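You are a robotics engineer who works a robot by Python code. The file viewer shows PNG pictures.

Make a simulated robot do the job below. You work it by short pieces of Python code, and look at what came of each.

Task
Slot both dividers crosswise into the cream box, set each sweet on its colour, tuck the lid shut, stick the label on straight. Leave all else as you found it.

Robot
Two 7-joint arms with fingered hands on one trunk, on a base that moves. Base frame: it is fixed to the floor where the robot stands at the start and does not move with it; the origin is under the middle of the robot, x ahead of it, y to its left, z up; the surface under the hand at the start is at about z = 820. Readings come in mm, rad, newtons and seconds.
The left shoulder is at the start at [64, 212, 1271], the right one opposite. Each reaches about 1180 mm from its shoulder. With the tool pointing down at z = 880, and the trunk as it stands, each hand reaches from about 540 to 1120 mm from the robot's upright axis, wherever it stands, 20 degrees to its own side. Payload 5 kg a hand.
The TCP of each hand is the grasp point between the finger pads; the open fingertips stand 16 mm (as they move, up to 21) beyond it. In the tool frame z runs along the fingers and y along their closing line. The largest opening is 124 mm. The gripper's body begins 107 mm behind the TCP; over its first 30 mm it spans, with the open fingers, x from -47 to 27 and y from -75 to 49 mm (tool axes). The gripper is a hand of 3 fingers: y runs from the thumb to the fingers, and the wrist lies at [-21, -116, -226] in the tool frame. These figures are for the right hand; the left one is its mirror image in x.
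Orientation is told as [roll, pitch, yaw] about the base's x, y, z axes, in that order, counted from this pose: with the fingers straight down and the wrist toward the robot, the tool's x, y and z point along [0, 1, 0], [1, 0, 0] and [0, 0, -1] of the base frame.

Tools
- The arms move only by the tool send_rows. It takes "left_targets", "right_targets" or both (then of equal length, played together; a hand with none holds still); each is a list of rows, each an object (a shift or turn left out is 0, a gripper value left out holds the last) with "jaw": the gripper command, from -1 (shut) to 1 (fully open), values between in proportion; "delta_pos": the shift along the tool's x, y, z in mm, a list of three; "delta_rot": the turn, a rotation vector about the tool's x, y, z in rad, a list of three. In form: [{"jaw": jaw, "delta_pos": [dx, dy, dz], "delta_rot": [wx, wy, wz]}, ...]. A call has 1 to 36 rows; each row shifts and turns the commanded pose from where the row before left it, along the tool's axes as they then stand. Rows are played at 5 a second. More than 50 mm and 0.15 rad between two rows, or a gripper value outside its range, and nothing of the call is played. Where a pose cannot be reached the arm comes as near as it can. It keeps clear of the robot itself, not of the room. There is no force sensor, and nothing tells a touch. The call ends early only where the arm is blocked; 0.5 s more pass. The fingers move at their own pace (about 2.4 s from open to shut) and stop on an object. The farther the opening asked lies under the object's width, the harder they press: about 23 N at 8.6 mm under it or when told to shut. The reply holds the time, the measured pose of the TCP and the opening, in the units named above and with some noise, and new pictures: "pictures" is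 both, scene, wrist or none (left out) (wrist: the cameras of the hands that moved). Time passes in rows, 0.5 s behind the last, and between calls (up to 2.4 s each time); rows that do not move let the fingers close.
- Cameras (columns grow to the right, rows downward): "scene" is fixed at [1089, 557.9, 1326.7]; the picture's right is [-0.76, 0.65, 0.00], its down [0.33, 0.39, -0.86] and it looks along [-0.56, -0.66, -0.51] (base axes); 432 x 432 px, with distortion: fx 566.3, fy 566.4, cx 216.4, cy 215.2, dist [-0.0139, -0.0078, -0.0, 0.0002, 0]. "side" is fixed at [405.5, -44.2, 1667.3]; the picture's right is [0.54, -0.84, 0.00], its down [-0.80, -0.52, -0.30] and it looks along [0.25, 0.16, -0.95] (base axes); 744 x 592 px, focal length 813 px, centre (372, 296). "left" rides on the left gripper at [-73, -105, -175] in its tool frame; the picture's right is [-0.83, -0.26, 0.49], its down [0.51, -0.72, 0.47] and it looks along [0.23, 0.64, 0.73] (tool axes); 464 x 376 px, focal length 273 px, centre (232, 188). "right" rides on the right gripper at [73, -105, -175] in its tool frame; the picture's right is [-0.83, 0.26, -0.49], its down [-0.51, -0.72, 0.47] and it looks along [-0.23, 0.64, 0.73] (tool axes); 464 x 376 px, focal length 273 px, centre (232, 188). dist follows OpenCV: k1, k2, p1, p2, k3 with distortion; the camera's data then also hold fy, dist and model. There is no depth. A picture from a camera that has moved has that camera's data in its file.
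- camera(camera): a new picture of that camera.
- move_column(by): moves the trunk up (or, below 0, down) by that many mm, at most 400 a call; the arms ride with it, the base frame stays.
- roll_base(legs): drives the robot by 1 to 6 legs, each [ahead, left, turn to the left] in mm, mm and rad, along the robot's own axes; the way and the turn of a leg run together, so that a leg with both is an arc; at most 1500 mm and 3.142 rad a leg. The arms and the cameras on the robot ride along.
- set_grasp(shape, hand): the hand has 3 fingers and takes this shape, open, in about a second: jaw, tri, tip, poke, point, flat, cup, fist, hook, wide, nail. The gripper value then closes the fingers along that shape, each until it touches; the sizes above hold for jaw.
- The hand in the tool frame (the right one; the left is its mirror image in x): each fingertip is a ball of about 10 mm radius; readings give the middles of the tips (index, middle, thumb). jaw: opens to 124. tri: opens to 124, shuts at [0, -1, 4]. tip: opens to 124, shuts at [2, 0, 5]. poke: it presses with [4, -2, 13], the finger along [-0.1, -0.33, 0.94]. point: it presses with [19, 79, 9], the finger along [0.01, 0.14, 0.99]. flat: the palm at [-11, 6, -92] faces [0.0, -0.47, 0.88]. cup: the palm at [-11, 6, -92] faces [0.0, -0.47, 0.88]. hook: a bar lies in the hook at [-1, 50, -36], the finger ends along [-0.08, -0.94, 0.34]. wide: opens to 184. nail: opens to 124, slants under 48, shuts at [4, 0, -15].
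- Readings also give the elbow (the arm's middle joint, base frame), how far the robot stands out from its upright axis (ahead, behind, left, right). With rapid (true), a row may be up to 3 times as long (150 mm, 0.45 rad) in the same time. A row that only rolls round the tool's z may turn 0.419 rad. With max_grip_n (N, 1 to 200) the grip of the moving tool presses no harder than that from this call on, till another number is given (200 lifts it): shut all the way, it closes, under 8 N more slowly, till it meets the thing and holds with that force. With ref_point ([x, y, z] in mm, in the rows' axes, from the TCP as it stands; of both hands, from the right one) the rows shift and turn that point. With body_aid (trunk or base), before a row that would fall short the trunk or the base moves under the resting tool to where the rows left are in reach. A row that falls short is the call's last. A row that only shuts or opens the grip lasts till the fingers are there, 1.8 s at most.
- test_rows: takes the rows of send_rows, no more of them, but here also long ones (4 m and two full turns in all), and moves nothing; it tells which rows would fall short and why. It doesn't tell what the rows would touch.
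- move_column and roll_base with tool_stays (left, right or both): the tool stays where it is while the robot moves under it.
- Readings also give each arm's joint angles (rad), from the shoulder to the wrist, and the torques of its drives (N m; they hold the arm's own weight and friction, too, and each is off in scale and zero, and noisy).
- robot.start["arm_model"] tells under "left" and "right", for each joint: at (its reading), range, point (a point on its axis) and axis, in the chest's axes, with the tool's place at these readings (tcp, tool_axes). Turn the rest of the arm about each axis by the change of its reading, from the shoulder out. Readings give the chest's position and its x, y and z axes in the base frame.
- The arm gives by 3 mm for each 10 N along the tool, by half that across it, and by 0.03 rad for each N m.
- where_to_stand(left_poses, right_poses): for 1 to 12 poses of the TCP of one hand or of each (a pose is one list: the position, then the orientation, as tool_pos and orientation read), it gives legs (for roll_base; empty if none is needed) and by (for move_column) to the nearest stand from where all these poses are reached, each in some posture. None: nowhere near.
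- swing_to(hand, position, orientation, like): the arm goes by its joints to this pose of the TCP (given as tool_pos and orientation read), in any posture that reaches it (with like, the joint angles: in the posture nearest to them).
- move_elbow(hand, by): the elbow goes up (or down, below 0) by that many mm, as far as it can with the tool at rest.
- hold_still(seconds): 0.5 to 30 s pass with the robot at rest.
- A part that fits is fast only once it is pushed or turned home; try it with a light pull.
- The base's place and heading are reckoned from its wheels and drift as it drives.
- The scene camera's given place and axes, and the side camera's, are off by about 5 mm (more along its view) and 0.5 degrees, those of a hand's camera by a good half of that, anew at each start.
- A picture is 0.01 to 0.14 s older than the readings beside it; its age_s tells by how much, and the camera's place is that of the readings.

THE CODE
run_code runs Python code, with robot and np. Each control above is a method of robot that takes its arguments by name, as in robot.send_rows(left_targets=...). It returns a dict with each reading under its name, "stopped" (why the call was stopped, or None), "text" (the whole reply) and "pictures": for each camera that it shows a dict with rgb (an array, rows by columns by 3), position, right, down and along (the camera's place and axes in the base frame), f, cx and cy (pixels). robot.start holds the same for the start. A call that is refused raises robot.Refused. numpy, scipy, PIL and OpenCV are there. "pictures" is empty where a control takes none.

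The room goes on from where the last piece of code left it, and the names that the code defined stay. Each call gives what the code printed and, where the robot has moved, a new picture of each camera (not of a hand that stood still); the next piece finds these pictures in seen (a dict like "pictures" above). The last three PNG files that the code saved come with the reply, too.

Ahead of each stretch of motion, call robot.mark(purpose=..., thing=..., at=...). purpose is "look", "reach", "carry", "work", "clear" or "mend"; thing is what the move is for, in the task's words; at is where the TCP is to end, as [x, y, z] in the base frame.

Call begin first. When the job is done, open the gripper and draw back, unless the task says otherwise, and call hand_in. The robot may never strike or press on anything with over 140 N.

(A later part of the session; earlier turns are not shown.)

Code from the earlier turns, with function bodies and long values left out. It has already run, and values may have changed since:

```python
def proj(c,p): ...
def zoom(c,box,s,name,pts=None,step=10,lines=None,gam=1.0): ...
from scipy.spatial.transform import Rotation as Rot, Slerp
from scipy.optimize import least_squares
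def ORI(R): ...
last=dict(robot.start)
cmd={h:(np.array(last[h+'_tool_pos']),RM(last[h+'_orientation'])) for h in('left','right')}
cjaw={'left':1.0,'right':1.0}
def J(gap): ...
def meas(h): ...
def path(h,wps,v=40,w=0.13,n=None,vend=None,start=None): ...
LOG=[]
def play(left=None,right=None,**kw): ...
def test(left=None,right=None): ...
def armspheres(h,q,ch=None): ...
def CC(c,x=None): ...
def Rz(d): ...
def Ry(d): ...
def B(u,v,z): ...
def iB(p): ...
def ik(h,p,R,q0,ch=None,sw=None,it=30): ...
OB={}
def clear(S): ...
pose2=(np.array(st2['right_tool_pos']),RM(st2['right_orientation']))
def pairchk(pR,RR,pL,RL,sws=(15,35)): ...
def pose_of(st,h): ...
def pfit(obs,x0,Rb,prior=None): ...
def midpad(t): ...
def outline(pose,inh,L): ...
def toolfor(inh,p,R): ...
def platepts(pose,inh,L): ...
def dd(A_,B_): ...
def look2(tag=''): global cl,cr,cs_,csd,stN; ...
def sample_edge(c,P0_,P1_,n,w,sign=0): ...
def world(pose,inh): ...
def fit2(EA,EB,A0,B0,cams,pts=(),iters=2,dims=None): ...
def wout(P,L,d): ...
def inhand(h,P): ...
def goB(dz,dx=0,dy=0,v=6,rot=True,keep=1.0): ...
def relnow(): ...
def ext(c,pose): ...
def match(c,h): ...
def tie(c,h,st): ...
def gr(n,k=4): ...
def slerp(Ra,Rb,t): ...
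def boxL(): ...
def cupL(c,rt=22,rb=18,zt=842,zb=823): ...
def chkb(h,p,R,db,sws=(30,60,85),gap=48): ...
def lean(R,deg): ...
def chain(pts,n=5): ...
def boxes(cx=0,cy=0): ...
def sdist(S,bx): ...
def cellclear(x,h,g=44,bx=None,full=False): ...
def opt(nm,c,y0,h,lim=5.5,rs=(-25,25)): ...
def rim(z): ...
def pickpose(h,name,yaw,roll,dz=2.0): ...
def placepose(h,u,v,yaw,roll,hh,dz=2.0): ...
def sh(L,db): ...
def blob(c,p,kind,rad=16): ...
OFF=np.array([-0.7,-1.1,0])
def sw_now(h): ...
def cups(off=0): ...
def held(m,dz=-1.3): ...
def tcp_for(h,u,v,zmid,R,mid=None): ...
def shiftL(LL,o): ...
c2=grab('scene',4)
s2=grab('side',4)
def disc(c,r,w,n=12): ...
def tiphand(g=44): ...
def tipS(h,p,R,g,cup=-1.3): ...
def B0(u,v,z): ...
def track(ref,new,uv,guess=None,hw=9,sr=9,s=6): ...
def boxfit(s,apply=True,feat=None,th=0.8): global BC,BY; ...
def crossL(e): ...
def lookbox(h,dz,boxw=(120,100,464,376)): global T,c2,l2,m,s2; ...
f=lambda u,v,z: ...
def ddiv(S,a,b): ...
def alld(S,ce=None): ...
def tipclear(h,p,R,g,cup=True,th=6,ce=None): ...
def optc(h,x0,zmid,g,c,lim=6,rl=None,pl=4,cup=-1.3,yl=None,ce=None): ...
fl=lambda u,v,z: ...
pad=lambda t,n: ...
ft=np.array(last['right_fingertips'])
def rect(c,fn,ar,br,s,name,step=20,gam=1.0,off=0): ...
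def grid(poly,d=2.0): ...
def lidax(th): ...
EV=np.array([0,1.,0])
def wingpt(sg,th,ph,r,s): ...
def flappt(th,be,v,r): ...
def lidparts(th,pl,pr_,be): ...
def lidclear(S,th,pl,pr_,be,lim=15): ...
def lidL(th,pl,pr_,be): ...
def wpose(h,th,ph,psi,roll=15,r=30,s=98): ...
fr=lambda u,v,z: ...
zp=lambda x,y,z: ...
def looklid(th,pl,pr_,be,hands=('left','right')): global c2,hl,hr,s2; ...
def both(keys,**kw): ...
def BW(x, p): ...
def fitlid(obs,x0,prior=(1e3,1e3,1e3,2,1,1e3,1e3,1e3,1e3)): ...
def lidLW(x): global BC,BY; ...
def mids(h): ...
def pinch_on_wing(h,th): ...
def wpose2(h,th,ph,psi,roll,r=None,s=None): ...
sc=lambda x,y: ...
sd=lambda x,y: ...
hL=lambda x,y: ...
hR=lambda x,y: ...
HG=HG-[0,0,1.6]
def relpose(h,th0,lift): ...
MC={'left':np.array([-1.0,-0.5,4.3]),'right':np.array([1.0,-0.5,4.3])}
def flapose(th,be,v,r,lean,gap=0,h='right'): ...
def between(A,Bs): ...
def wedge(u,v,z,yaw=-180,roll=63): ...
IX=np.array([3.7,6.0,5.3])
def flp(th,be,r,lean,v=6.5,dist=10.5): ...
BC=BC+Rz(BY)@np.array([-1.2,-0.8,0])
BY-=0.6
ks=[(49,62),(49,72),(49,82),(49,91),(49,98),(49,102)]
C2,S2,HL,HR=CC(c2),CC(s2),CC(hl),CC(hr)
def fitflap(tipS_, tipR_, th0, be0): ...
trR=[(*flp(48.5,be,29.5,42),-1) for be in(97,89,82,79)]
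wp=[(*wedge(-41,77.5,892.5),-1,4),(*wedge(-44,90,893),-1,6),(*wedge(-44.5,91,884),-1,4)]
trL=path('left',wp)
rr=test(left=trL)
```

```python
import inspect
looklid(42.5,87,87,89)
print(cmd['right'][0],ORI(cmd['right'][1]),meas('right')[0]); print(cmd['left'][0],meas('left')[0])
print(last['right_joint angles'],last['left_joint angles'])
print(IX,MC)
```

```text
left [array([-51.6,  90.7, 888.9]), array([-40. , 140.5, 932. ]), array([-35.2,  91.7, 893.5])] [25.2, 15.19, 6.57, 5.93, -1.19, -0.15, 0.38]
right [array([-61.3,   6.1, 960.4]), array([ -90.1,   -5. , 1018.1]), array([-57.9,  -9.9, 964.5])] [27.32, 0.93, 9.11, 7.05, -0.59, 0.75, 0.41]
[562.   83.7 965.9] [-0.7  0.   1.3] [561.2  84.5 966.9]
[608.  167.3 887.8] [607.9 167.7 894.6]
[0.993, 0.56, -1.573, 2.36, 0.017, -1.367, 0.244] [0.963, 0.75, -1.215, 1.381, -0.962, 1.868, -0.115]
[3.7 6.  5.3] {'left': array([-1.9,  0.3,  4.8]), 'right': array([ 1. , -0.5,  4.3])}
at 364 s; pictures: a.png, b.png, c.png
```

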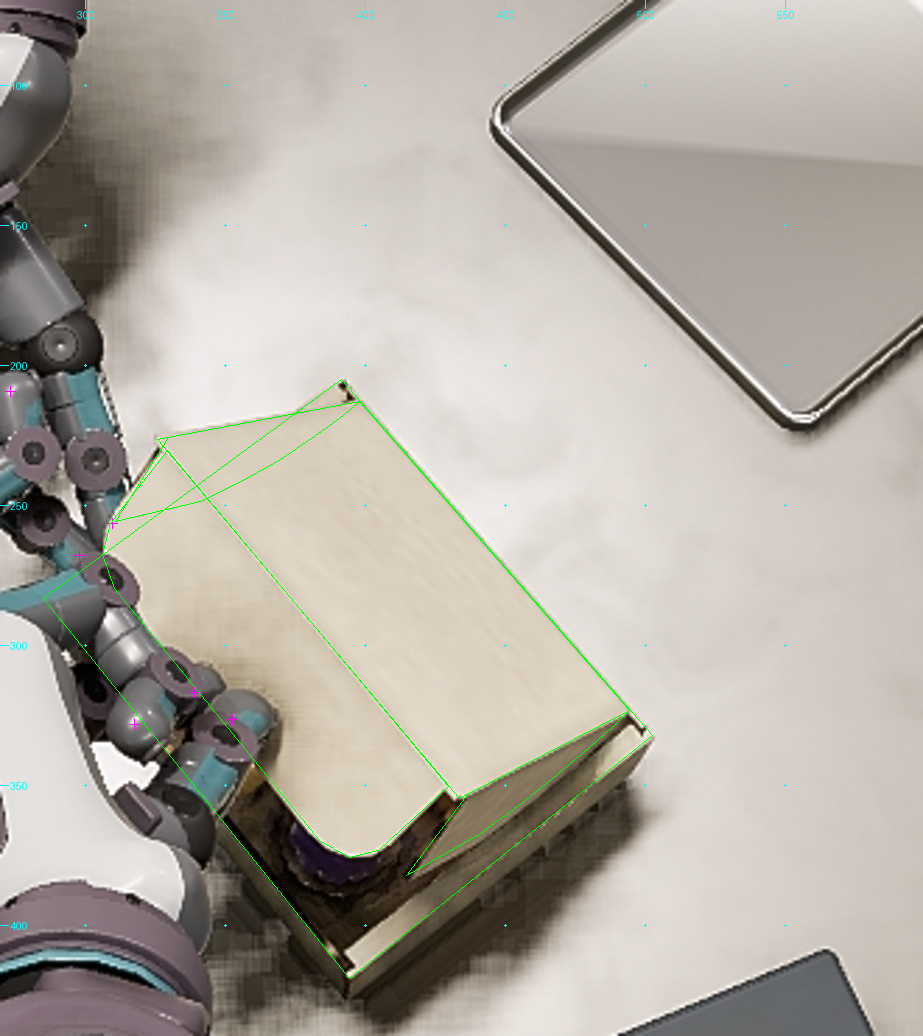

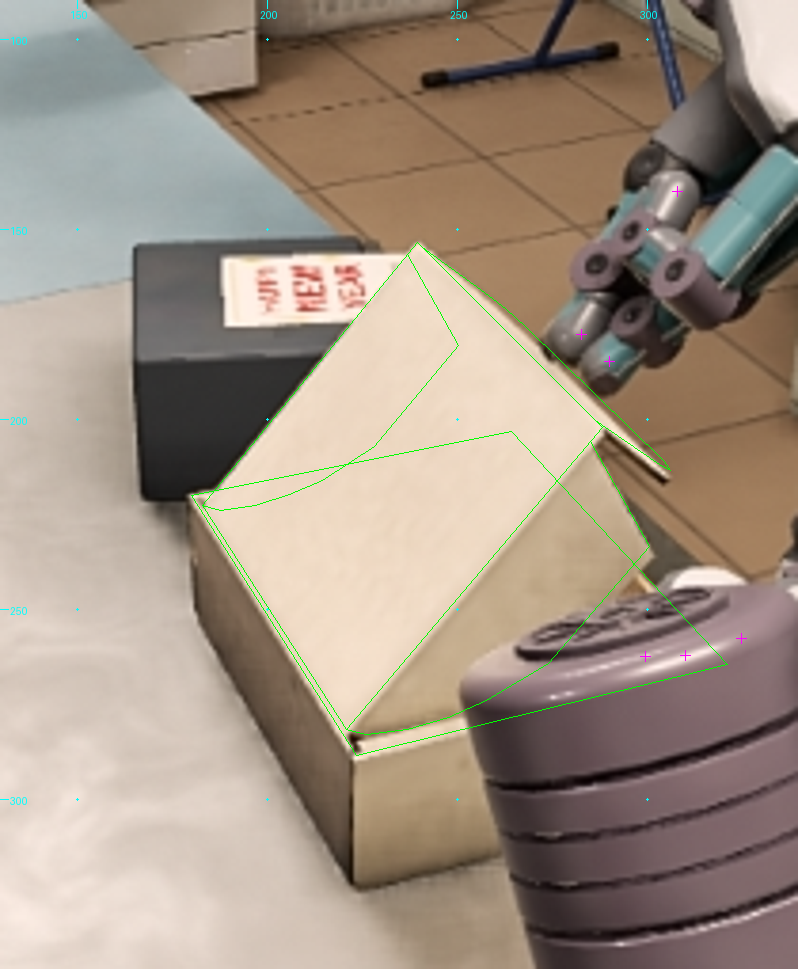

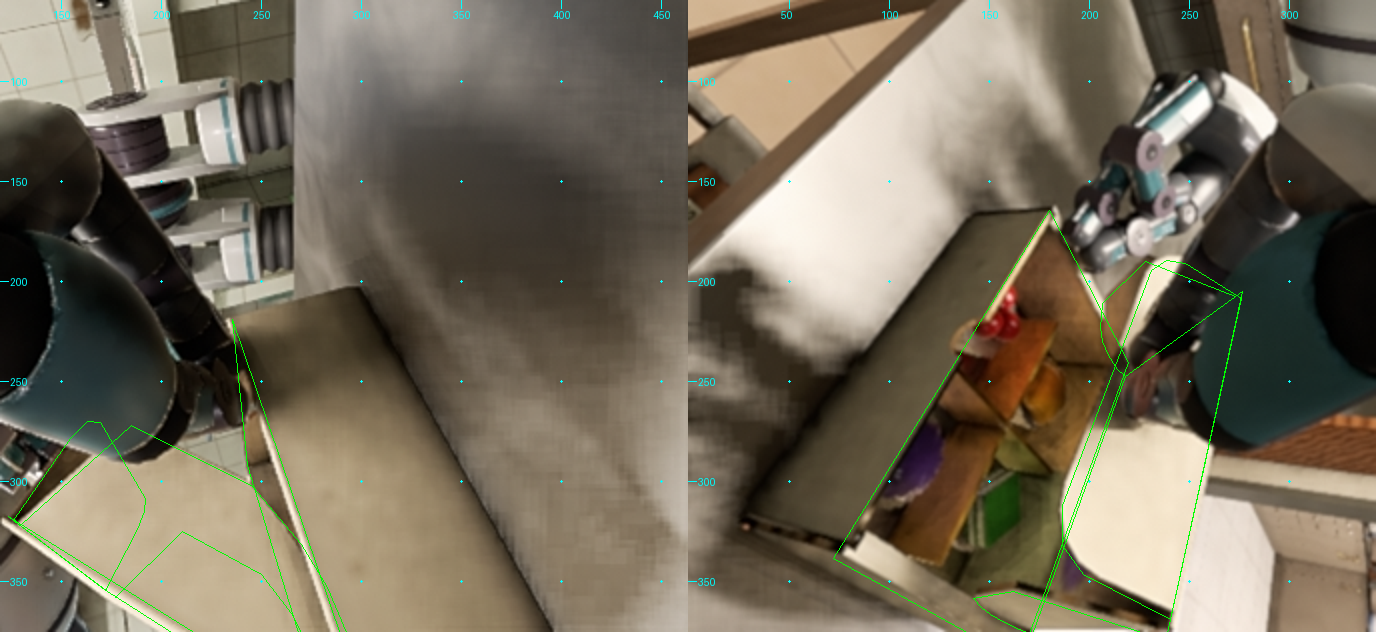

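```python
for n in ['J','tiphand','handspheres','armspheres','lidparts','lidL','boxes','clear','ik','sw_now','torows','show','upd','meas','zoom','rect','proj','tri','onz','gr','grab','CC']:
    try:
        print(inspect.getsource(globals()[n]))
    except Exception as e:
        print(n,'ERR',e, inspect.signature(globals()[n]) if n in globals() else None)
print(tiphand(0));print(tiphand(25))
print(last['right_fingertips'], list(OB.keys()))
print([j['range'] for j in robot.start['arm_model']['right']['joints']] if 'joints' in robot.start['arm_model']['right'] else robot.start['arm_model']['right'])
```

```text
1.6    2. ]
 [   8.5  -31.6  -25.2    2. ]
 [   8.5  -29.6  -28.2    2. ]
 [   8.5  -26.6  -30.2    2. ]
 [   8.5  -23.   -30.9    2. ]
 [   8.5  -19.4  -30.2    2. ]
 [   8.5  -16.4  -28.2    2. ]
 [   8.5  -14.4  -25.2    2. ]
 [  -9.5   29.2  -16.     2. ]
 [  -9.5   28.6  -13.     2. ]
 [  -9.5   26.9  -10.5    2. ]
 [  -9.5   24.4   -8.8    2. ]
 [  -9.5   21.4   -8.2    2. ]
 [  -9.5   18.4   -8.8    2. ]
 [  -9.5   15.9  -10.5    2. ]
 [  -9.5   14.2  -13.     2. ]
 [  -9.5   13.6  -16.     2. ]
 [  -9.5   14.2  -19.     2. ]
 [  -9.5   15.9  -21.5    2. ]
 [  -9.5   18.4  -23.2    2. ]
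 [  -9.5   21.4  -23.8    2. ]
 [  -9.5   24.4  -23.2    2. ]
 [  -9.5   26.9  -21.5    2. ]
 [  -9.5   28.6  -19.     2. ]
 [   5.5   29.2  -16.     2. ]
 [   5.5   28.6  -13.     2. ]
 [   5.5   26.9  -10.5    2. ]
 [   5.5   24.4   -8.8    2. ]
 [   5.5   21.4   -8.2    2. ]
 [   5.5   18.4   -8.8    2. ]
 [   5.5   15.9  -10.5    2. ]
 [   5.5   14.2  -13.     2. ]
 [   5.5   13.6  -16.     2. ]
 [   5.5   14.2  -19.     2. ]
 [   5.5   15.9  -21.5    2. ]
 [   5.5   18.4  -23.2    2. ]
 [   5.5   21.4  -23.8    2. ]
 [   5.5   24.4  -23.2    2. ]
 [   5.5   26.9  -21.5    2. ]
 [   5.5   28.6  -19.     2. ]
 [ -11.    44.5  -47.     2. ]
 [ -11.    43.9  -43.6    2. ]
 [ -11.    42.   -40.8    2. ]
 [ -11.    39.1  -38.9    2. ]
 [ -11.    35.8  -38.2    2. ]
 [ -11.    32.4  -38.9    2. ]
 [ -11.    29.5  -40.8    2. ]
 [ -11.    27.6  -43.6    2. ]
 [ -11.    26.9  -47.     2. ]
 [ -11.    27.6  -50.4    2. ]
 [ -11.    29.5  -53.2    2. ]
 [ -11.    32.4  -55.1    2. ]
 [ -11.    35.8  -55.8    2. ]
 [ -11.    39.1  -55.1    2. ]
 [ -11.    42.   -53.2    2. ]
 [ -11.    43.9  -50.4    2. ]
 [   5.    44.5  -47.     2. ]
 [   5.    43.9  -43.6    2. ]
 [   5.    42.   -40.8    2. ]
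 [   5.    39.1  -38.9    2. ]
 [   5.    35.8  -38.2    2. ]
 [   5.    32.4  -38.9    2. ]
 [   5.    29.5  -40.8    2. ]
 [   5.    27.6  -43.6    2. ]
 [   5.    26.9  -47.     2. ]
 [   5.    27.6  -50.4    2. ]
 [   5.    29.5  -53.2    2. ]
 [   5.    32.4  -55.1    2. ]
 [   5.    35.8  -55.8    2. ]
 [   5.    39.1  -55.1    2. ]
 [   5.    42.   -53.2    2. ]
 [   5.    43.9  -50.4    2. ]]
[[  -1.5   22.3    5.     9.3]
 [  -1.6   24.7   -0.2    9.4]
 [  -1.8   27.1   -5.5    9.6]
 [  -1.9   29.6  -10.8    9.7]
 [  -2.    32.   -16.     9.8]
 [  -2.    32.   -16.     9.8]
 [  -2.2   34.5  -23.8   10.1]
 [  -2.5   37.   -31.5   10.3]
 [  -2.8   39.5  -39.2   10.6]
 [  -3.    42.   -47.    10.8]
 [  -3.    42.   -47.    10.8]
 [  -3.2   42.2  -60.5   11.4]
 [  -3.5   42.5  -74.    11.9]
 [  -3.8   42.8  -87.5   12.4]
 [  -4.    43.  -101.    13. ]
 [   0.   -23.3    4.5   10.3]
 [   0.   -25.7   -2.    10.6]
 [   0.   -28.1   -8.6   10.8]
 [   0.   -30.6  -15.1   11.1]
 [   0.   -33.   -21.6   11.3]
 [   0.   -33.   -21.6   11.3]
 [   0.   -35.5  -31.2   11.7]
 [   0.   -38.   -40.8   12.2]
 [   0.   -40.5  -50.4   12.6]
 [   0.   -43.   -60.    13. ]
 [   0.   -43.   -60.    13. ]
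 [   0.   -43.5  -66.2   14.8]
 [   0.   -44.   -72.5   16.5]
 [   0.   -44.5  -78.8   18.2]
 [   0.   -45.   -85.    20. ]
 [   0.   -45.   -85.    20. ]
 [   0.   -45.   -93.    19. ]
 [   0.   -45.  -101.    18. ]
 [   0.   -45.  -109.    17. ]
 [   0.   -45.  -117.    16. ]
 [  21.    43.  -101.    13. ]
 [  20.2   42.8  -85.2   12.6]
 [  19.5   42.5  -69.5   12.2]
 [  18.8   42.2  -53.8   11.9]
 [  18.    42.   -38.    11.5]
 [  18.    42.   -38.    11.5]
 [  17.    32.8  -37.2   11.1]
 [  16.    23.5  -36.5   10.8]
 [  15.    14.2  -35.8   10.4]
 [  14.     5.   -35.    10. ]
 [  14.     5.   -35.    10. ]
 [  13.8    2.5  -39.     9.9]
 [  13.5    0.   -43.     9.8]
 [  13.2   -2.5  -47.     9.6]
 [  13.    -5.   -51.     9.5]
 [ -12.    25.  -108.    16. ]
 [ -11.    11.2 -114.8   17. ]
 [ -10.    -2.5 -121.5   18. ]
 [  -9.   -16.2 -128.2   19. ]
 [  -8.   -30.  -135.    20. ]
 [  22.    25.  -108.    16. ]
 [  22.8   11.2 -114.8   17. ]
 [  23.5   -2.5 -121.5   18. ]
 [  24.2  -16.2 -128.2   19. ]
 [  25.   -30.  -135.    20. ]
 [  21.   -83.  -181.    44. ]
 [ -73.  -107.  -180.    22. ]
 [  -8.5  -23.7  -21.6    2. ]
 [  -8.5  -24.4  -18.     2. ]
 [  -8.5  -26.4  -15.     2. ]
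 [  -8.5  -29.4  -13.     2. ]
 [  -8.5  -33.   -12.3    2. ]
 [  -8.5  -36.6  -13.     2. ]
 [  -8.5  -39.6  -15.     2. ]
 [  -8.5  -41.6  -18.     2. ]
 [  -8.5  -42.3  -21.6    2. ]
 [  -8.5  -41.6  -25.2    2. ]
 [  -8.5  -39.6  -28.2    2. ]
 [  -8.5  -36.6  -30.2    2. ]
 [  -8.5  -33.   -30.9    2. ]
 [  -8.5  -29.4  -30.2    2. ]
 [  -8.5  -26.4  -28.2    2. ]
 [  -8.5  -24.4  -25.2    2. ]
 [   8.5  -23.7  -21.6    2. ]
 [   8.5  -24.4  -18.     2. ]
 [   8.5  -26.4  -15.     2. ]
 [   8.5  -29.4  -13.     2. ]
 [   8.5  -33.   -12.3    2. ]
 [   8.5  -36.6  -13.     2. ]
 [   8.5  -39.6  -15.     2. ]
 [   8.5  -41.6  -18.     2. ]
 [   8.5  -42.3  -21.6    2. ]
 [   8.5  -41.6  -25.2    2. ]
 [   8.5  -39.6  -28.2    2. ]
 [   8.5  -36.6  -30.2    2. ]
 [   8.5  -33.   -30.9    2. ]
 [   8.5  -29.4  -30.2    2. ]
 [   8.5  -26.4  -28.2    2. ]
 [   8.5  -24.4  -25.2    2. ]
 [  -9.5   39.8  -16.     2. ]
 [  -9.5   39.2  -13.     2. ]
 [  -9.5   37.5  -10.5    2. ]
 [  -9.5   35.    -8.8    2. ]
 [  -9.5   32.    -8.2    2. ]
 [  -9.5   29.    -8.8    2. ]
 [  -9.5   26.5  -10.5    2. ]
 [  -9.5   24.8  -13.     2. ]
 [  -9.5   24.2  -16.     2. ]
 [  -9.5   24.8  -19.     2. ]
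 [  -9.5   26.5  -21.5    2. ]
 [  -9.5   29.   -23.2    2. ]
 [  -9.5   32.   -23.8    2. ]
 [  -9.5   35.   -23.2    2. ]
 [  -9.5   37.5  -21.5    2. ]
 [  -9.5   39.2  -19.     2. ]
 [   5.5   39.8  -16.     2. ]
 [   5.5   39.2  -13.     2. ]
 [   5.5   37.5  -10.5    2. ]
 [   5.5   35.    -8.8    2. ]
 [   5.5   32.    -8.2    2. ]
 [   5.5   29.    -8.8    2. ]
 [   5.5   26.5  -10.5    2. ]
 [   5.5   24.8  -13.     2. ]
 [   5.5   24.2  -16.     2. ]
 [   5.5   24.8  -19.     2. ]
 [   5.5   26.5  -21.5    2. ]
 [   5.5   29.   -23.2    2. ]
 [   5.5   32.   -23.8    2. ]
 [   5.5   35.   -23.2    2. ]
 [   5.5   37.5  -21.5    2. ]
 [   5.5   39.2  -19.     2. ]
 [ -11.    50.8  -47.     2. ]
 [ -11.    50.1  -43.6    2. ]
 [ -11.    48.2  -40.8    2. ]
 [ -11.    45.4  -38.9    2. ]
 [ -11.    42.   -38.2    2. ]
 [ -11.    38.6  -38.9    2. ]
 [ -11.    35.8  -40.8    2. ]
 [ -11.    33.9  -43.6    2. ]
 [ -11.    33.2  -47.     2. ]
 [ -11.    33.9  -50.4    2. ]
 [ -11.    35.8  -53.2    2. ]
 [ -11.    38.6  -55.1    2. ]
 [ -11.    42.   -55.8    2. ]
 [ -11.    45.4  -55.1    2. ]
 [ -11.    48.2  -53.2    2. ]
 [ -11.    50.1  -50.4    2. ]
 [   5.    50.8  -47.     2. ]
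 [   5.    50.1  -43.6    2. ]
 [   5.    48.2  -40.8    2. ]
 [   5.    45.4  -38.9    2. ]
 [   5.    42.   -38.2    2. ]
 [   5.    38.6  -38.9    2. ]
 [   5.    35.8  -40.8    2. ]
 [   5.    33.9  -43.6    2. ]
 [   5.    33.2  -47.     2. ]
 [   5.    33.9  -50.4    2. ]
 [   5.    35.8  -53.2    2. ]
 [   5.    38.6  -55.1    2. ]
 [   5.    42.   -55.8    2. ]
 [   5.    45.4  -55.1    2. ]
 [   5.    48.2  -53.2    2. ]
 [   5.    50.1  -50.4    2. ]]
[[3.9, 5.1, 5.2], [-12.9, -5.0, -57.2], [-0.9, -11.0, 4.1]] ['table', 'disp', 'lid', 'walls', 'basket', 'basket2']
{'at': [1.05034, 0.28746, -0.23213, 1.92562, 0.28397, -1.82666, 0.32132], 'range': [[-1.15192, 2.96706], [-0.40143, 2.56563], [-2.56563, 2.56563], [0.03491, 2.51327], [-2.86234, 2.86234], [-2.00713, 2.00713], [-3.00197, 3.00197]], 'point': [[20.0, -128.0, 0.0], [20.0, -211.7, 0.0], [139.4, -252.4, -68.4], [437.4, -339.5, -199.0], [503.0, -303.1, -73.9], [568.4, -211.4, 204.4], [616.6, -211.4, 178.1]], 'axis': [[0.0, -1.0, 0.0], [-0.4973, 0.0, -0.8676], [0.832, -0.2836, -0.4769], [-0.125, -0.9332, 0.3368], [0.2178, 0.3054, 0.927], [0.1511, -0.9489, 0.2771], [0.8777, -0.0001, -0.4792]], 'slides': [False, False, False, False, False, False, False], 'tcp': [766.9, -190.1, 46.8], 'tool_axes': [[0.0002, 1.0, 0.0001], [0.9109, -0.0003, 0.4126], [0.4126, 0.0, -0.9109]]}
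at 364 s; pictures: none, as the robot has not moved
```

```python
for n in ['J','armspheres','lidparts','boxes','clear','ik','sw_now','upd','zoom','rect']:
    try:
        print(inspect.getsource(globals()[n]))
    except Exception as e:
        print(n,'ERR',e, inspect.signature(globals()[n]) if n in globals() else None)
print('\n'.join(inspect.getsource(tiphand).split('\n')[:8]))
print(sw_now('right'),sw_now('left'))
for L_ in LOG[-60:]:
    pass
ft=[(L_['right_opening'],L_['right_fingertips']) for L_ in LOG if 'right_fingertips' in L_ and L_['right_fingertips'][1][2]<-30]
for f in sorted(ft)[::3]: print(f)
ft=[(L_['left_opening'],L_['left_fingertips']) for L_ in LOG if 'left_fingertips' in L_ and L_['left_fingertips'][1][2]<-30]
print()
for f in sorted(ft)[::4]: print(f)
```

```text
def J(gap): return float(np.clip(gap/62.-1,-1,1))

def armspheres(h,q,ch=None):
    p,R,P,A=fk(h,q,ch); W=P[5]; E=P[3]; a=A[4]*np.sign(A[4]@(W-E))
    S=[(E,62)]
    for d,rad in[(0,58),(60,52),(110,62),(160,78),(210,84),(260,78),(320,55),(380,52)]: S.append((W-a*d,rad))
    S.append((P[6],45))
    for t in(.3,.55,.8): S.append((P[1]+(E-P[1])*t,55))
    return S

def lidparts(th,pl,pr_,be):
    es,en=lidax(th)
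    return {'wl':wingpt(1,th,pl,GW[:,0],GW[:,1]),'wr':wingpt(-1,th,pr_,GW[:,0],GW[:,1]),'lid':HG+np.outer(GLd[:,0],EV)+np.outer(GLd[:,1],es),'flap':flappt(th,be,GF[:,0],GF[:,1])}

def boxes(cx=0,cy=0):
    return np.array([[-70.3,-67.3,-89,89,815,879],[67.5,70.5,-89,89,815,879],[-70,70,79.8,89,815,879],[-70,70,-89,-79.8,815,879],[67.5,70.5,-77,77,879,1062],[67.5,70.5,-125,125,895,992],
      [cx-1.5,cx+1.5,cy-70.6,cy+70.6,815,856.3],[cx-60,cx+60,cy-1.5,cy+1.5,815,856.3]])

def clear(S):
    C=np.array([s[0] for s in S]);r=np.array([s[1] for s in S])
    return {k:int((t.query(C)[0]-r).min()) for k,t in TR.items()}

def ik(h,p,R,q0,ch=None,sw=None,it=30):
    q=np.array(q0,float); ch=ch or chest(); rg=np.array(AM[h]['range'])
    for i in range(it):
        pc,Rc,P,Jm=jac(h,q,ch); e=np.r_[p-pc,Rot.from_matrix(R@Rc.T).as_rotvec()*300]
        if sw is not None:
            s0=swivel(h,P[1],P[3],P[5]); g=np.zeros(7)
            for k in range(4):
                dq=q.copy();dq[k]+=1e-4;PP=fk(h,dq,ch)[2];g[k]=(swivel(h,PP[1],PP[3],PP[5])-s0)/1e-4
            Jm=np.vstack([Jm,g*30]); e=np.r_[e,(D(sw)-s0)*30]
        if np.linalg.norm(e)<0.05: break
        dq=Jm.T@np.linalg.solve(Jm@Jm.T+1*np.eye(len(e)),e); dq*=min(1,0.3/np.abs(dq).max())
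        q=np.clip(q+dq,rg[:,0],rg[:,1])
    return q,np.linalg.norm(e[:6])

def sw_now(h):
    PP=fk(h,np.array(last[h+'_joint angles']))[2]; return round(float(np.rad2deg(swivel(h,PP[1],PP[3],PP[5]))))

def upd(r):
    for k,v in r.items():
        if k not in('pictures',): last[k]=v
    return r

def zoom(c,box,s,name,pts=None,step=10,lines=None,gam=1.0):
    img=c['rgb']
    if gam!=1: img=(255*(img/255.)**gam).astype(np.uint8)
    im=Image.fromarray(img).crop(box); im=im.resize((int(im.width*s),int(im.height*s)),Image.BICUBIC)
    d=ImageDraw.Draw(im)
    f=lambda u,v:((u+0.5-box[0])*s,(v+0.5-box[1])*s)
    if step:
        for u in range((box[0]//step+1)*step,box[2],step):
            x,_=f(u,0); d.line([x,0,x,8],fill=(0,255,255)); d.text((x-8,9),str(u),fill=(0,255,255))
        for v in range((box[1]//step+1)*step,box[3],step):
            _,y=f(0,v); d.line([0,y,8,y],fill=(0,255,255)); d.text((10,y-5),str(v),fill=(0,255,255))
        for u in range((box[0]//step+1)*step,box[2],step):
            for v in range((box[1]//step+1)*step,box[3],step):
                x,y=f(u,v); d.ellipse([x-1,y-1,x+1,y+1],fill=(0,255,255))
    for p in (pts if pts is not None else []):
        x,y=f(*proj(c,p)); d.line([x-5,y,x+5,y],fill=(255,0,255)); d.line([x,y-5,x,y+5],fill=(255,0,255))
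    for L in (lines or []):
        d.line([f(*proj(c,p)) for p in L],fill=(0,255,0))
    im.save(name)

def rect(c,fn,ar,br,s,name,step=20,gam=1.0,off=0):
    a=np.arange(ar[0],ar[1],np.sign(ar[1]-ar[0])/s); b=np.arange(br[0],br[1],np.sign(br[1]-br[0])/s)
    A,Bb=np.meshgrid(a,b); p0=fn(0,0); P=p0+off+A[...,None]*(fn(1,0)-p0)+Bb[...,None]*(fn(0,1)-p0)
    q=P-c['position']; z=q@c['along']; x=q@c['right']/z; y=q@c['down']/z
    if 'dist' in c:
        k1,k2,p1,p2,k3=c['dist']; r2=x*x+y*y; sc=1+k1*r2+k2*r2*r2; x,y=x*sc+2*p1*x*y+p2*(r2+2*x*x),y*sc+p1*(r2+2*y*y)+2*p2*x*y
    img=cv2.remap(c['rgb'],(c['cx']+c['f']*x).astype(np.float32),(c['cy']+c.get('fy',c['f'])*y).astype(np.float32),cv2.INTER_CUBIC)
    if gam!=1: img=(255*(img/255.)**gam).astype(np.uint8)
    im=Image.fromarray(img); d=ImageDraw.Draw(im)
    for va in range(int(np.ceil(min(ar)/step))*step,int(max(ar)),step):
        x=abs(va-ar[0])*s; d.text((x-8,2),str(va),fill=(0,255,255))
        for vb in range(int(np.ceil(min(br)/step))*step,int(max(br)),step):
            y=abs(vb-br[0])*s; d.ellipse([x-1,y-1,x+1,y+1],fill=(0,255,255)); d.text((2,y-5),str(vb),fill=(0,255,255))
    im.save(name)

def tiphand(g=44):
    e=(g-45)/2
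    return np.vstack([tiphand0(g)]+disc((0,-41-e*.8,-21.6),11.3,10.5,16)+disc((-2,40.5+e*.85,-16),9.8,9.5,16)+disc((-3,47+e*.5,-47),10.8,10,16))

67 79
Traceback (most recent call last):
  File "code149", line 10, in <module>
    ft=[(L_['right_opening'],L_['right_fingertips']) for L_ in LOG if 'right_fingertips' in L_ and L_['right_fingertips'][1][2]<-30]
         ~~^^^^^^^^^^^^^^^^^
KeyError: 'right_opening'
at 364 s; pictures: none, as the robot has not moved
```

```python
print(list(last.keys()))
ko=[k for k in last if k.startswith('right') and 'open' in k][0][6:]
for h in('right','left'):
    ft=[(L_[h+'_'+ko],L_[h+'_fingertips']) for L_ in LOG if h+'_fingertips' in L_ and L_[h+'_fingertips'][1][2]<-30]
    seen_=set()
    for f in sorted(ft):
        k=round(f[0]/4)
        if k not in seen_: seen_.add(k); print(h,f)
```

```text
['stopped', 'text', 't', 'left_tool_pos', 'left_orientation', 'left_finger_gap', 'left_shape', 'left_fingertips', 'left_joint angles', 'left_joint torques', 'left_elbow', 'right_tool_pos', 'right_orientation', 'right_finger_gap', 'right_shape', 'right_fingertips', 'right_joint angles', 'right_joint torques', 'right_elbow', 'trunk travel left (down, up)', 'robot x, y, heading', 'stands out', 'chest position', 'chest axes', 'pictures', 'arm_model', "right joints allow a turn about the tool's z of", "left joints allow a turn about the tool's z of"]
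Traceback (most recent call last):
  File "code150", line 2, in <module>
    ko=[k for k in last if k.startswith('right') and 'open' in k][0][6:]
       ~~~~~~~~~~~~~~~~~~~~~~~~~~~~~~~~~~~~~~~~~~~~~~~~~~~~~~~~~~^^^
IndexError: list index out of range
at 364 s; pictures: none, as the robot has not moved
```

```python
for h in('right','left'):
    ft=[(L_[h+'_finger_gap'],L_[h+'_fingertips']) for L_ in LOG if h+'_fingertips' in L_ and L_.get(h+'_shape')=='tip']
    seen_=set()
    for f in sorted(ft):
        k=round(f[0]/4)
        if k not in seen_: seen_.add(k); print(h,f)
print(last["right joints allow a turn about the tool's z of"])
```

```text
right (0.0, [[3.7, 6.0, 5.3], [-14.2, -3.7, -65.4], [0.6, -9.0, 3.1]])
right (4.1, [[3.6, 8.4, 4.3], [-11.5, -2.7, -70.5], [2.4, -11.1, 2.7]])
right (6.3, [[3.6, 8.4, 4.3], [-11.5, -2.7, -70.5], [0.2, -15.2, 3.8]])
right (29.2, [[1.7, 24.9, 5.2], [-12.0, -4.3, -56.8], [-0.2, -25.6, 4.2]])
right (40.8, [[0.9, 29.7, 5.2], [-12.8, -4.0, -69.1], [0.1, -29.6, 3.0]])
right (45.1, [[1.4, 31.6, 4.9], [-12.4, -5.6, -60.7], [-0.3, -32.8, 4.8]])
right (56.7, [[0.3, 38.2, 5.2], [-12.9, -3.6, -56.9], [-0.6, -38.5, 3.9]])
right (116.9, [[0.1, 69.3, 3.0], [-12.5, -4.5, -55.0], [-0.4, -71.8, 1.6]])
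left (0.0, [[-4.3, 8.2, 5.5], [12.9, -4.3, -66.1], [-0.1, -7.5, 4.4]])
left (3.5, [[-3.3, 7.9, 4.4], [12.6, -2.7, -70.4], [-0.2, -10.2, 2.5]])
left (22.0, [[-1.5, 20.5, 5.6], [12.5, -3.1, -65.2], [0.0, -25.6, 3.8]])
left (29.4, [[-1.2, 26.0, 5.0], [13.1, -4.8, -56.9], [0.5, -27.0, 3.8]])
left (33.8, [[0.0, 26.4, 6.2], [13.2, -4.9, -58.3], [-0.7, -27.5, 2.3]])
left (36.2, [[-2.6, 26.9, 6.2], [13.4, -4.6, -66.6], [-0.3, -32.1, 4.0]])
left (39.3, [[-0.9, 27.1, 5.7], [13.3, -2.8, -69.3], [-0.3, -32.1, 4.0]])
left (43.1, [[-1.0, 32.7, 6.3], [12.5, -4.2, -64.9], [-0.1, -36.4, 4.4]])
left (52.5, [[-0.5, 35.0, 4.4], [12.8, -4.2, -57.0], [0.1, -38.5, 2.9]])
left (55.8, [[0.0, 36.8, 5.3], [13.3, -4.7, -56.8], [-0.8, -38.2, 3.1]])
left (118.7, [[-1.1, 71.3, 3.0], [13.3, -4.7, -56.8], [0.0, -72.0, 1.6]])
[2.443, -4.189]
at 364 s; pictures: none, as the robot has not moved
```

```python
def strad(th,be,rt=30,si=12,vt=12,vi=40,roll=0,gt=0,gi=0):
    es,en=lidax(th)
    T=flappt(th,be,vt,rt)-lidax(th+be)[1]*(11.0+gt)
    I=HG+(133-si)*es+vi*EV-en*(10.0+gi)
    return pose2(T,I,roll)
def pose2(T,I,roll):
    d=I-T; Ln=np.linalg.norm(d); g=Ln-19.8
    tT=np.array([0,-g/2-10.3,4.0]); tI=np.array([1.5,g/2+9.5,5.0])
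    y=d/Ln; z=np.array([0,0,-1.])-y*(-y[2]); z/=np.linalg.norm(z); x=np.cross(y,z)
    Rb=np.c_[x,y,z]@Ry(roll)
    al=Rot.align_vectors([[0,1,0]],[(tI-tT)/np.linalg.norm(tI-tT)])[0].as_matrix()
    Rb=Rb@al; R=Rz(BY)@Rb
    return B(*T)+OFF-R@tT,R,g
SL=tipS('left',*meas('left'),0,None)
q0=np.array(last['right_joint angles'])
for vt,vi in((12,40),(0,40),(20,30)):
  for roll in(-25,0,25):
    for th,be in((42.5,88),(72,102)):
        p,R,g=strad(th,be,vt=vt,vi=vi,roll=roll); S=tipS('right',p,R,g,None)
        o=[]
        for sw in(50,70):
            q,e=ik('right',p,R,q0,None,sw,100); o.append((round(e),np.round(q[3:],2).tolist(),min(clear(armspheres('right',q))[k] for k in('table','disp'))))
        print(vt,vi,roll,th,'g',round(g),np.round(np.rad2deg(ORI(R))),'turn',round(np.rad2deg(Rot.from_matrix(cmd['right'][1].T@R).magnitude())),o,between(S,SL),lidclear(S,th,87,87,be,8))
```

```text
12 40 -25 42.5 g 34 [-25. -11.  12.] turn 63 [(9, [2.13, -0.19, -2.01, 0.92], 92), (13, [2.13, 0.12, -2.01, 1.27], 164)] 83 {'lid': -0.5, 'flap': -1.0}
12 40 -25 72 g 33 [-24. -42.  24.] turn 61 [(0, [2.11, -0.9, -1.62, 1.21], 43), (0, [2.11, -0.71, -1.84, 1.43], 48)] 43 {'lid': -0.5, 'flap': -0.9, 'walls': 3.5}
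12 40 0 42.5 g 34 [  0. -11.  11.] turn 71 [(0, [2.26, 0.03, -1.66, 1.13], 111), (0, [2.26, 0.18, -1.63, 1.45], 171)] 83 {'lid': -0.5, 'flap': -0.9}
12 40 0 72 g 33 [  1. -42.  23.] turn 65 [(0, [2.2, -0.8, -1.05, 1.39], 72), (0, [2.2, -0.76, -1.27, 1.64], 69)] 43 {'lid': -0.5, 'flap': -0.8, 'walls': 3.4}
12 40 25 42.5 g 34 [ 25. -10.  11.] turn 85 [(0, [2.28, 0.23, -1.17, 1.22], 117), (0, [2.28, 0.2, -1.1, 1.58], 162)] 83 {'lid': -0.5, 'flap': -0.8}
12 40 25 72 g 33 [ 27. -41.  23.] turn 77 [(0, [2.13, -0.6, -0.39, 1.47], 39), (0, [2.13, -0.88, -0.61, 1.96], 39)] 43 {'lid': -0.5, 'flap': -0.6, 'walls': 3.5}
0 40 -25 42.5 g 41 [-25. -10.  22.] turn 54 [(0, [2.2, -0.15, -1.9, 0.8], 100), (0, [2.2, 0.1, -1.9, 1.14], 164)] 83 {'lid': -0.5, 'flap': -1.0}
0 40 -25 72 g 40 [-24. -37.  34.] turn 51 [(0, [2.19, -0.78, -1.38, 1.07], 63), (0, [2.19, -0.66, -1.59, 1.32], 67)] 43 {'lid': -0.5, 'flap': -0.9, 'walls': 3.5}
0 40 0 42.5 g 41 [ 0. -9. 21.] turn 64 [(0, [2.28, 0.15, -1.53, 0.96], 119), (0, [2.28, 0.24, -1.46, 1.28], 175)] 83 {'lid': -0.5, 'flap': -1.0}
0 40 0 72 g 40 [  1. -36.  34.] turn 59 [(0, [2.23, -0.49, -0.81, 1.11], 85), (0, [2.23, -0.58, -0.98, 1.47], 88)] 43 {'lid': -0.5, 'flap': -0.8, 'walls': 3.5}
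0 40 25 42.5 g 41 [25. -9. 21.] turn 80 [(0, [2.25, 0.46, -1.08, 0.97], 123), (0, [2.25, 0.4, -0.94, 1.32], 168)] 83 {'lid': -0.5, 'flap': -0.9}
0 40 25 72 g 40 [ 26. -35.  33.] turn 74 [(0, [2.12, 0.38, -0.33, 0.56], 51), (0, [2.12, -0.43, -0.34, 1.57], 51)] 43 {'lid': -0.5, 'flap': -0.6, 'walls': 3.5}
20 30 -25 42.5 g 28 [-25. -13.  -8.] turn 81 [(116, [2.02, -0.2, -2.01, 1.13], 92), (113, [2.02, 0.25, -2.01, 1.54], 171)] 84 {'lid': -0.5, 'flap': -1.0}
20 30 -25 72 g 26 [-24. -51.  -1.] turn 83 [(45, [1.87, -0.99, -2.01, 1.31], 30), (142, [1.89, -0.63, -2.01, 1.56], 51)] 51 {'lid': -0.4, 'flap': -0.9, 'walls': 3.5}
20 30 0 42.5 g 28 [  0. -12.  -8.] turn 87 [(0, [2.21, -0.09, -1.95, 1.4], 104), (0, [2.21, 0.17, -1.94, 1.75], 168)] 84 {'lid': -0.5, 'flap': -1.0}
20 30 0 72 g 26 [  2. -50.  -3.] turn 81 [(0, [2.06, -1.0, -1.73, 1.59], 37), (0, [2.06, -0.78, -1.97, 1.79], 35)] 51 {'lid': -0.4, 'flap': -0.9, 'walls': 3.4}
20 30 25 42.5 g 28 [ 25. -11.  -9.] turn 97 [(0, [2.31, -0.09, -1.47, 1.61], 107), (0, [2.31, -0.0, -1.49, 1.94], 151)] 84 {'lid': -0.5, 'flap': -0.9}
20 30 25 72 g 26 [ 28. -49.  -3.] turn 85 [(0, [2.11, -1.13, -1.15, 1.92], 60), (0, [2.11, -1.02, -1.43, 2.07], 42)] 51 {'lid': -0.4, 'flap': -0.8, 'walls': 3.5}
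at 364 s; pictures: none, as the robot has not moved
```

```python
KW=dict(vt=10,vi=45,roll=-6)
p1,R1,g1=strad(42.5,88,gt=4,gi=5,**KW)
p0,R0_=cmd['right']
def slerp(Ra,Rb,t): return Ra@Rot.from_rotvec(t*Rot.from_matrix(Ra.T@Rb).as_rotvec()).as_matrix()
up=np.array([0,0,1.]); nf=Rz(BY)@(-lidax(131)[1])
wps=[(p0+nf*7+(p1-p0)*0.06,slerp(R0_,R1,.08),J(4)),((p0+p1)/2+up*15,slerp(R0_,R1,.55),J(g1*.6)),(p1+up*10,slerp(R0_,R1,.92),J(g1)),(p1,R1,J(g1),10)]
tr=path('right',wps,v=25,w=0.125)
print(len(tr),g1)
for p,R,j in tr:
    g=(j+1)*62
    print(np.round(iB(p-OFF)),round(g),[lidclear(tipS('right',p,R,g,None),th,87,87,be,12) for th,be in((42.5,89),(39,85))])
test(right=tr)
```

```text
12 43.34788441550306
[-62.   1. 969.] 2 [{'flap': 4.0}, {'flap': -2.1}]
[-63.   3. 974.] 6 [{'flap': 8.4}, {'flap': 2.5}]
[-61.   5. 979.] 11 [{'flap': 10.1}, {'flap': 5.1}]
[-56.   7. 983.] 15 [{'flap': 9.4}, {'flap': 5.5}]
[-51.  10. 986.] 20 [{'lid': 11.7, 'flap': 7.2}, {'flap': 4.3}]
[-46.  13. 988.] 24 [{'lid': 5.0, 'flap': 4.0}, {'lid': 9.5, 'flap': 2.1}]
[-41.  16. 989.] 29 [{'lid': 0.1, 'flap': 0.1}, {'lid': 2.1, 'flap': -0.8}]
[-35.  21. 989.] 35 [{'lid': 0.2, 'flap': 0.2}, {'lid': -5.0, 'flap': -5.0}]
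[-30.  25. 990.] 41 [{'lid': 6.2, 'flap': 6.2}, {'lid': -1.9, 'flap': -1.9}]
[-27.  27. 990.] 43 [{'lid': 10.2, 'flap': 9.4}, {'lid': 2.3, 'flap': 2.5}]
[-27.  27. 985.] 43 [{'lid': 7.5, 'flap': 6.7}, {'lid': -0.2, 'flap': 2.0}]
[-27.  27. 980.] 43 [{'lid': 4.5, 'flap': 3.5}, {'lid': -2.9, 'flap': -1.5}]
every row is in reach
right fingertips at the last pose, as now bent (base frame): [[607.0, 103.0, 975.0], [590.0, 88.0, 1036.0], [593.0, 94.0, 974.0]]
at 366 s; pictures: scene, side
```

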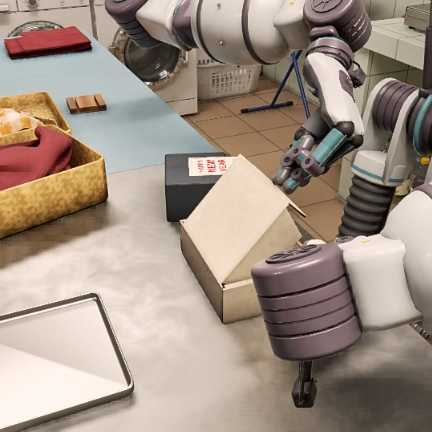

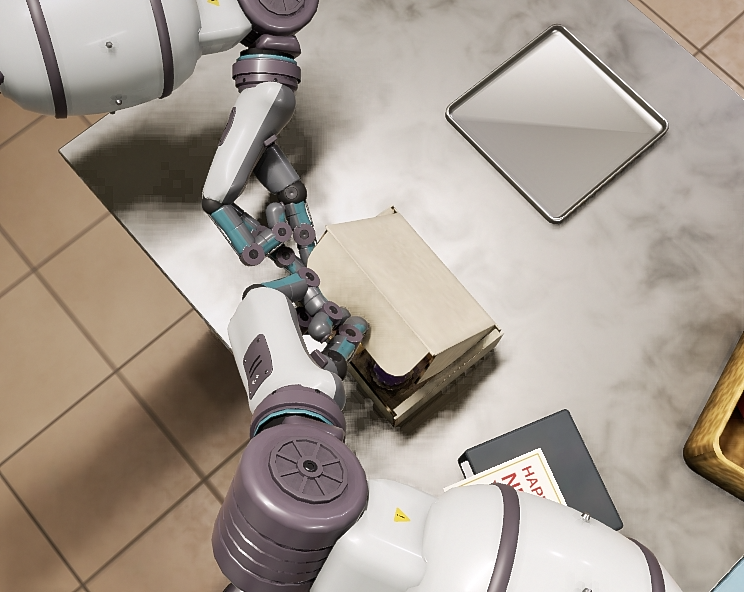

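```python
p1,R1,g1=strad(42.5,88,gt=4,gi=6,**KW)
wps=[(p0+nf*9+(p1-p0)*0.06,slerp(R0_,R1,.08),J(4)),((p0+p1)/2+up*25,slerp(R0_,R1,.55),J(g1*.65)),(p1+up*14,slerp(R0_,R1,.92),J(g1)),(p1,R1,J(g1),10)]
tr=path('right',wps,v=25,w=0.125)
print(len(tr),[min(list(lidclear(tipS('right',p,R,(j+1)*62,None),42.5,87,87,89,99).values())) for p,R,j in tr])
robot.mark(purpose='reach',thing='lid and its tuck flap',at=p1.tolist())
play(right=tr)
looklid(42.5,87,87,88)
```

```text
12 [5.2, 11.3, 14.8, 15.5, 14.1, 10.9, 8.3, 9.5, 13.0, 12.1, 6.9, 3.5]
t 369.3 stopped None
right [601.1, 97.4, 982.4] [ -5.6 -10.3  13.2] gap 54.1 err [-1.3 -0.6  1.8] elbow [398.4, -337.2, 1006.3] q [0.723, 0.358, -1.164, 2.248, -0.035, -1.747, 0.963] tips [[-0.5, 41.7, 4.0], [-12.9, -5.0, -57.2], [0.5, -32.9, 4.4]]
left [array([-51.7,  90.4, 888.8]), array([-39.9, 140.2, 931.8]), array([-35.2,  91.3, 893.3])] [25.74, 15.49, 7.09, 6.19, -1.12, 0.0, 0.42]
right [array([  7.7,  47.5, 986. ]), array([ -37.2,   11.8, 1038.8]), array([-54.9,   9.3, 972.2])] [26.83, -2.96, 7.43, 6.91, -0.64, 0.84, 0.34]
at 374 s; pictures: scene, right, side, a.png, b.png, c.png
```

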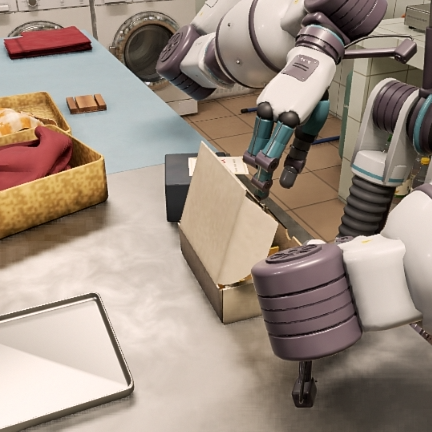

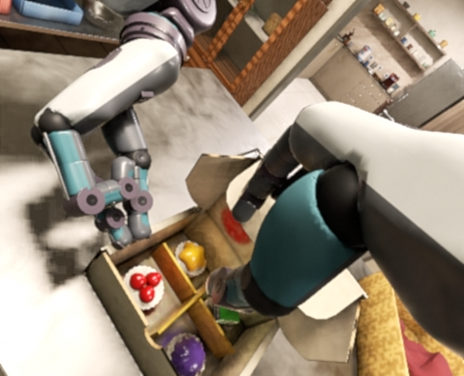

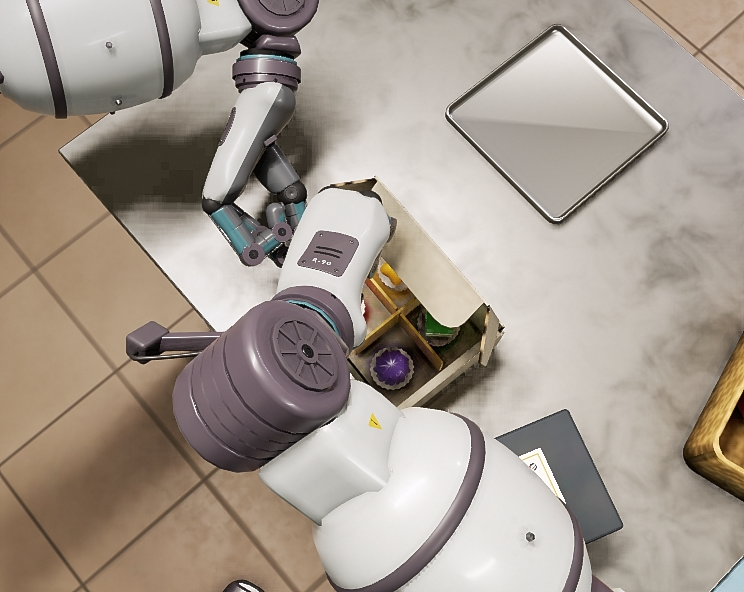

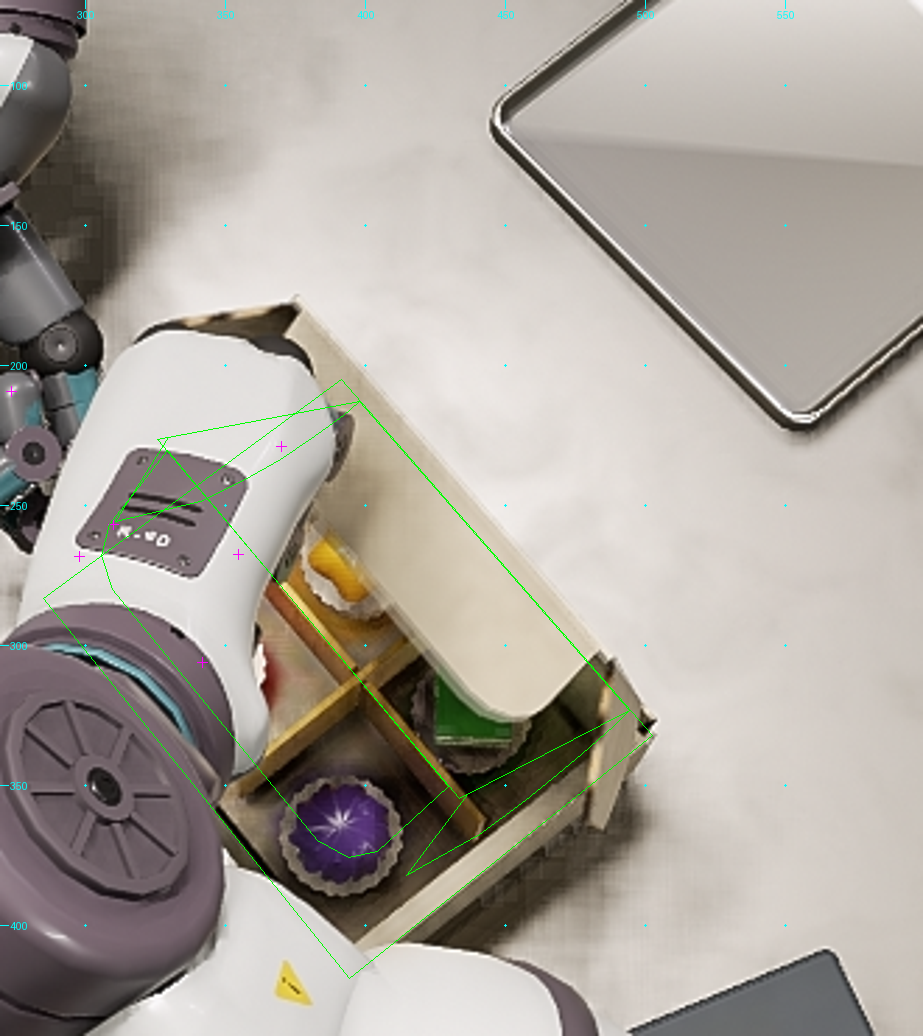

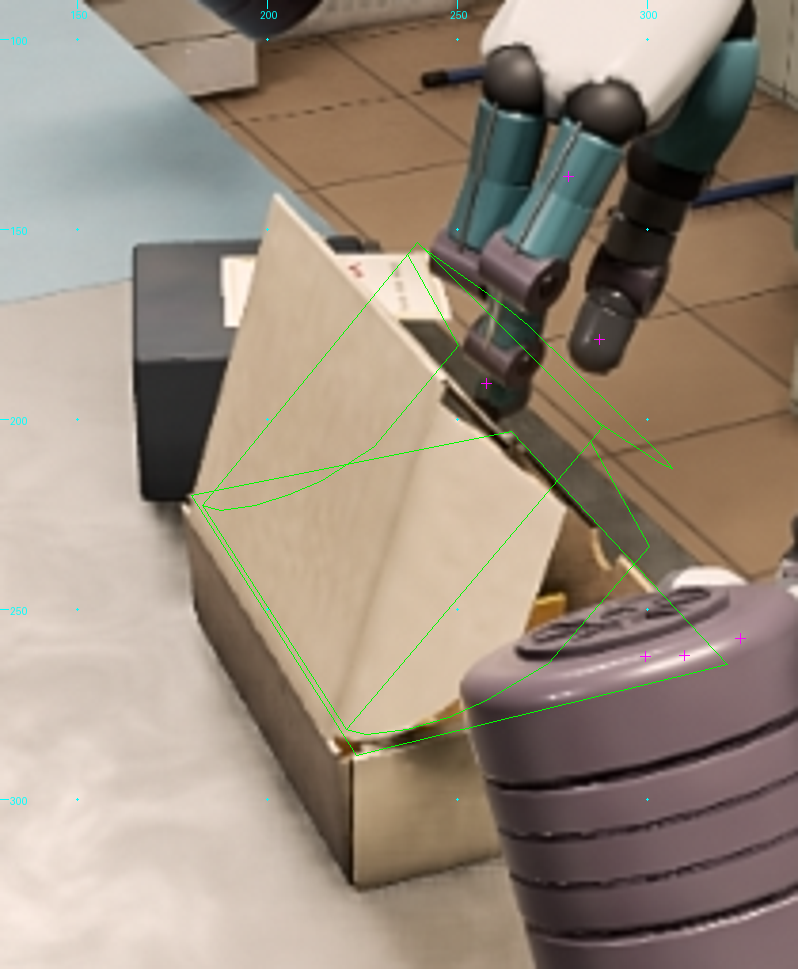

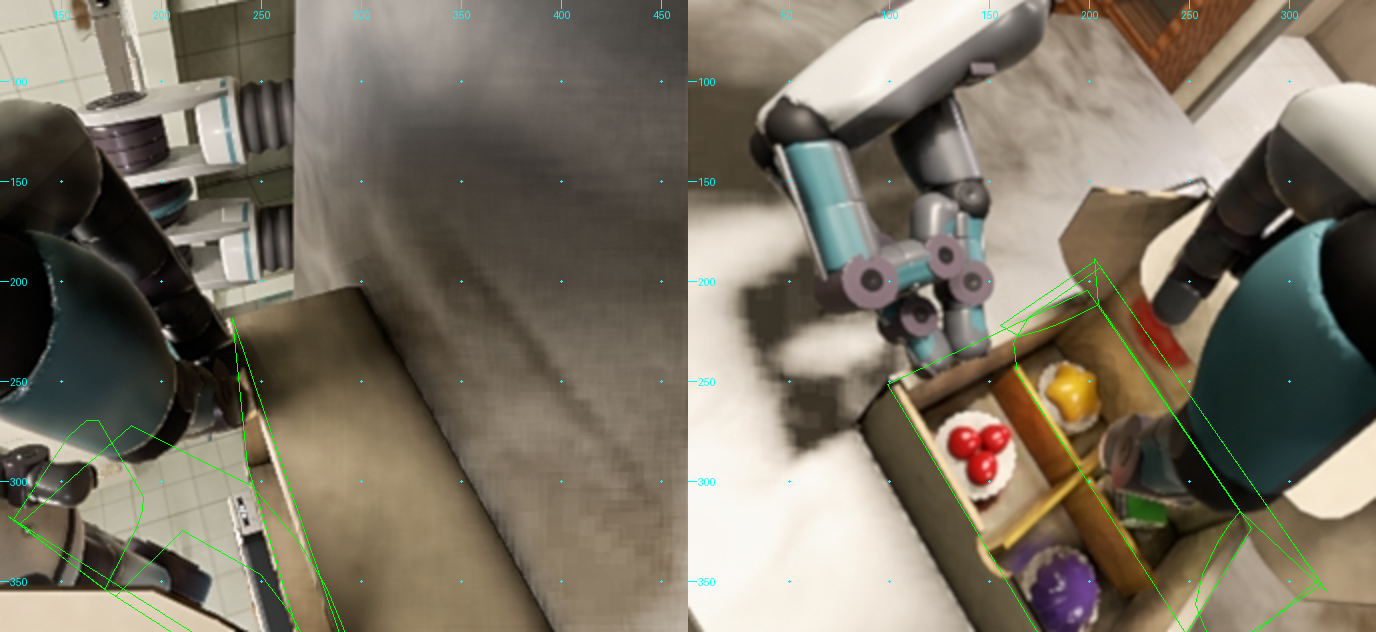

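```python
zoom(CC(s2),(300,150,540,420),4,'a.png',step=20)
zoom(CC(c2),(170,100,330,310),5,'b.png',step=20)
zoom(CC(hr),(60,100,400,376),3.2,'c.png',step=20,gam=0.7)
print(last['right_finger_gap'],last['right_fingertips'],cjaw)
```

```text
54.1 [[-0.5, 41.7, 4.0], [-12.9, -5.0, -57.2], [0.5, -32.9, 4.4]] {'left': -1.0, 'right': -0.2894214974044219}
at 374 s; pictures: a.png, b.png, c.png
```

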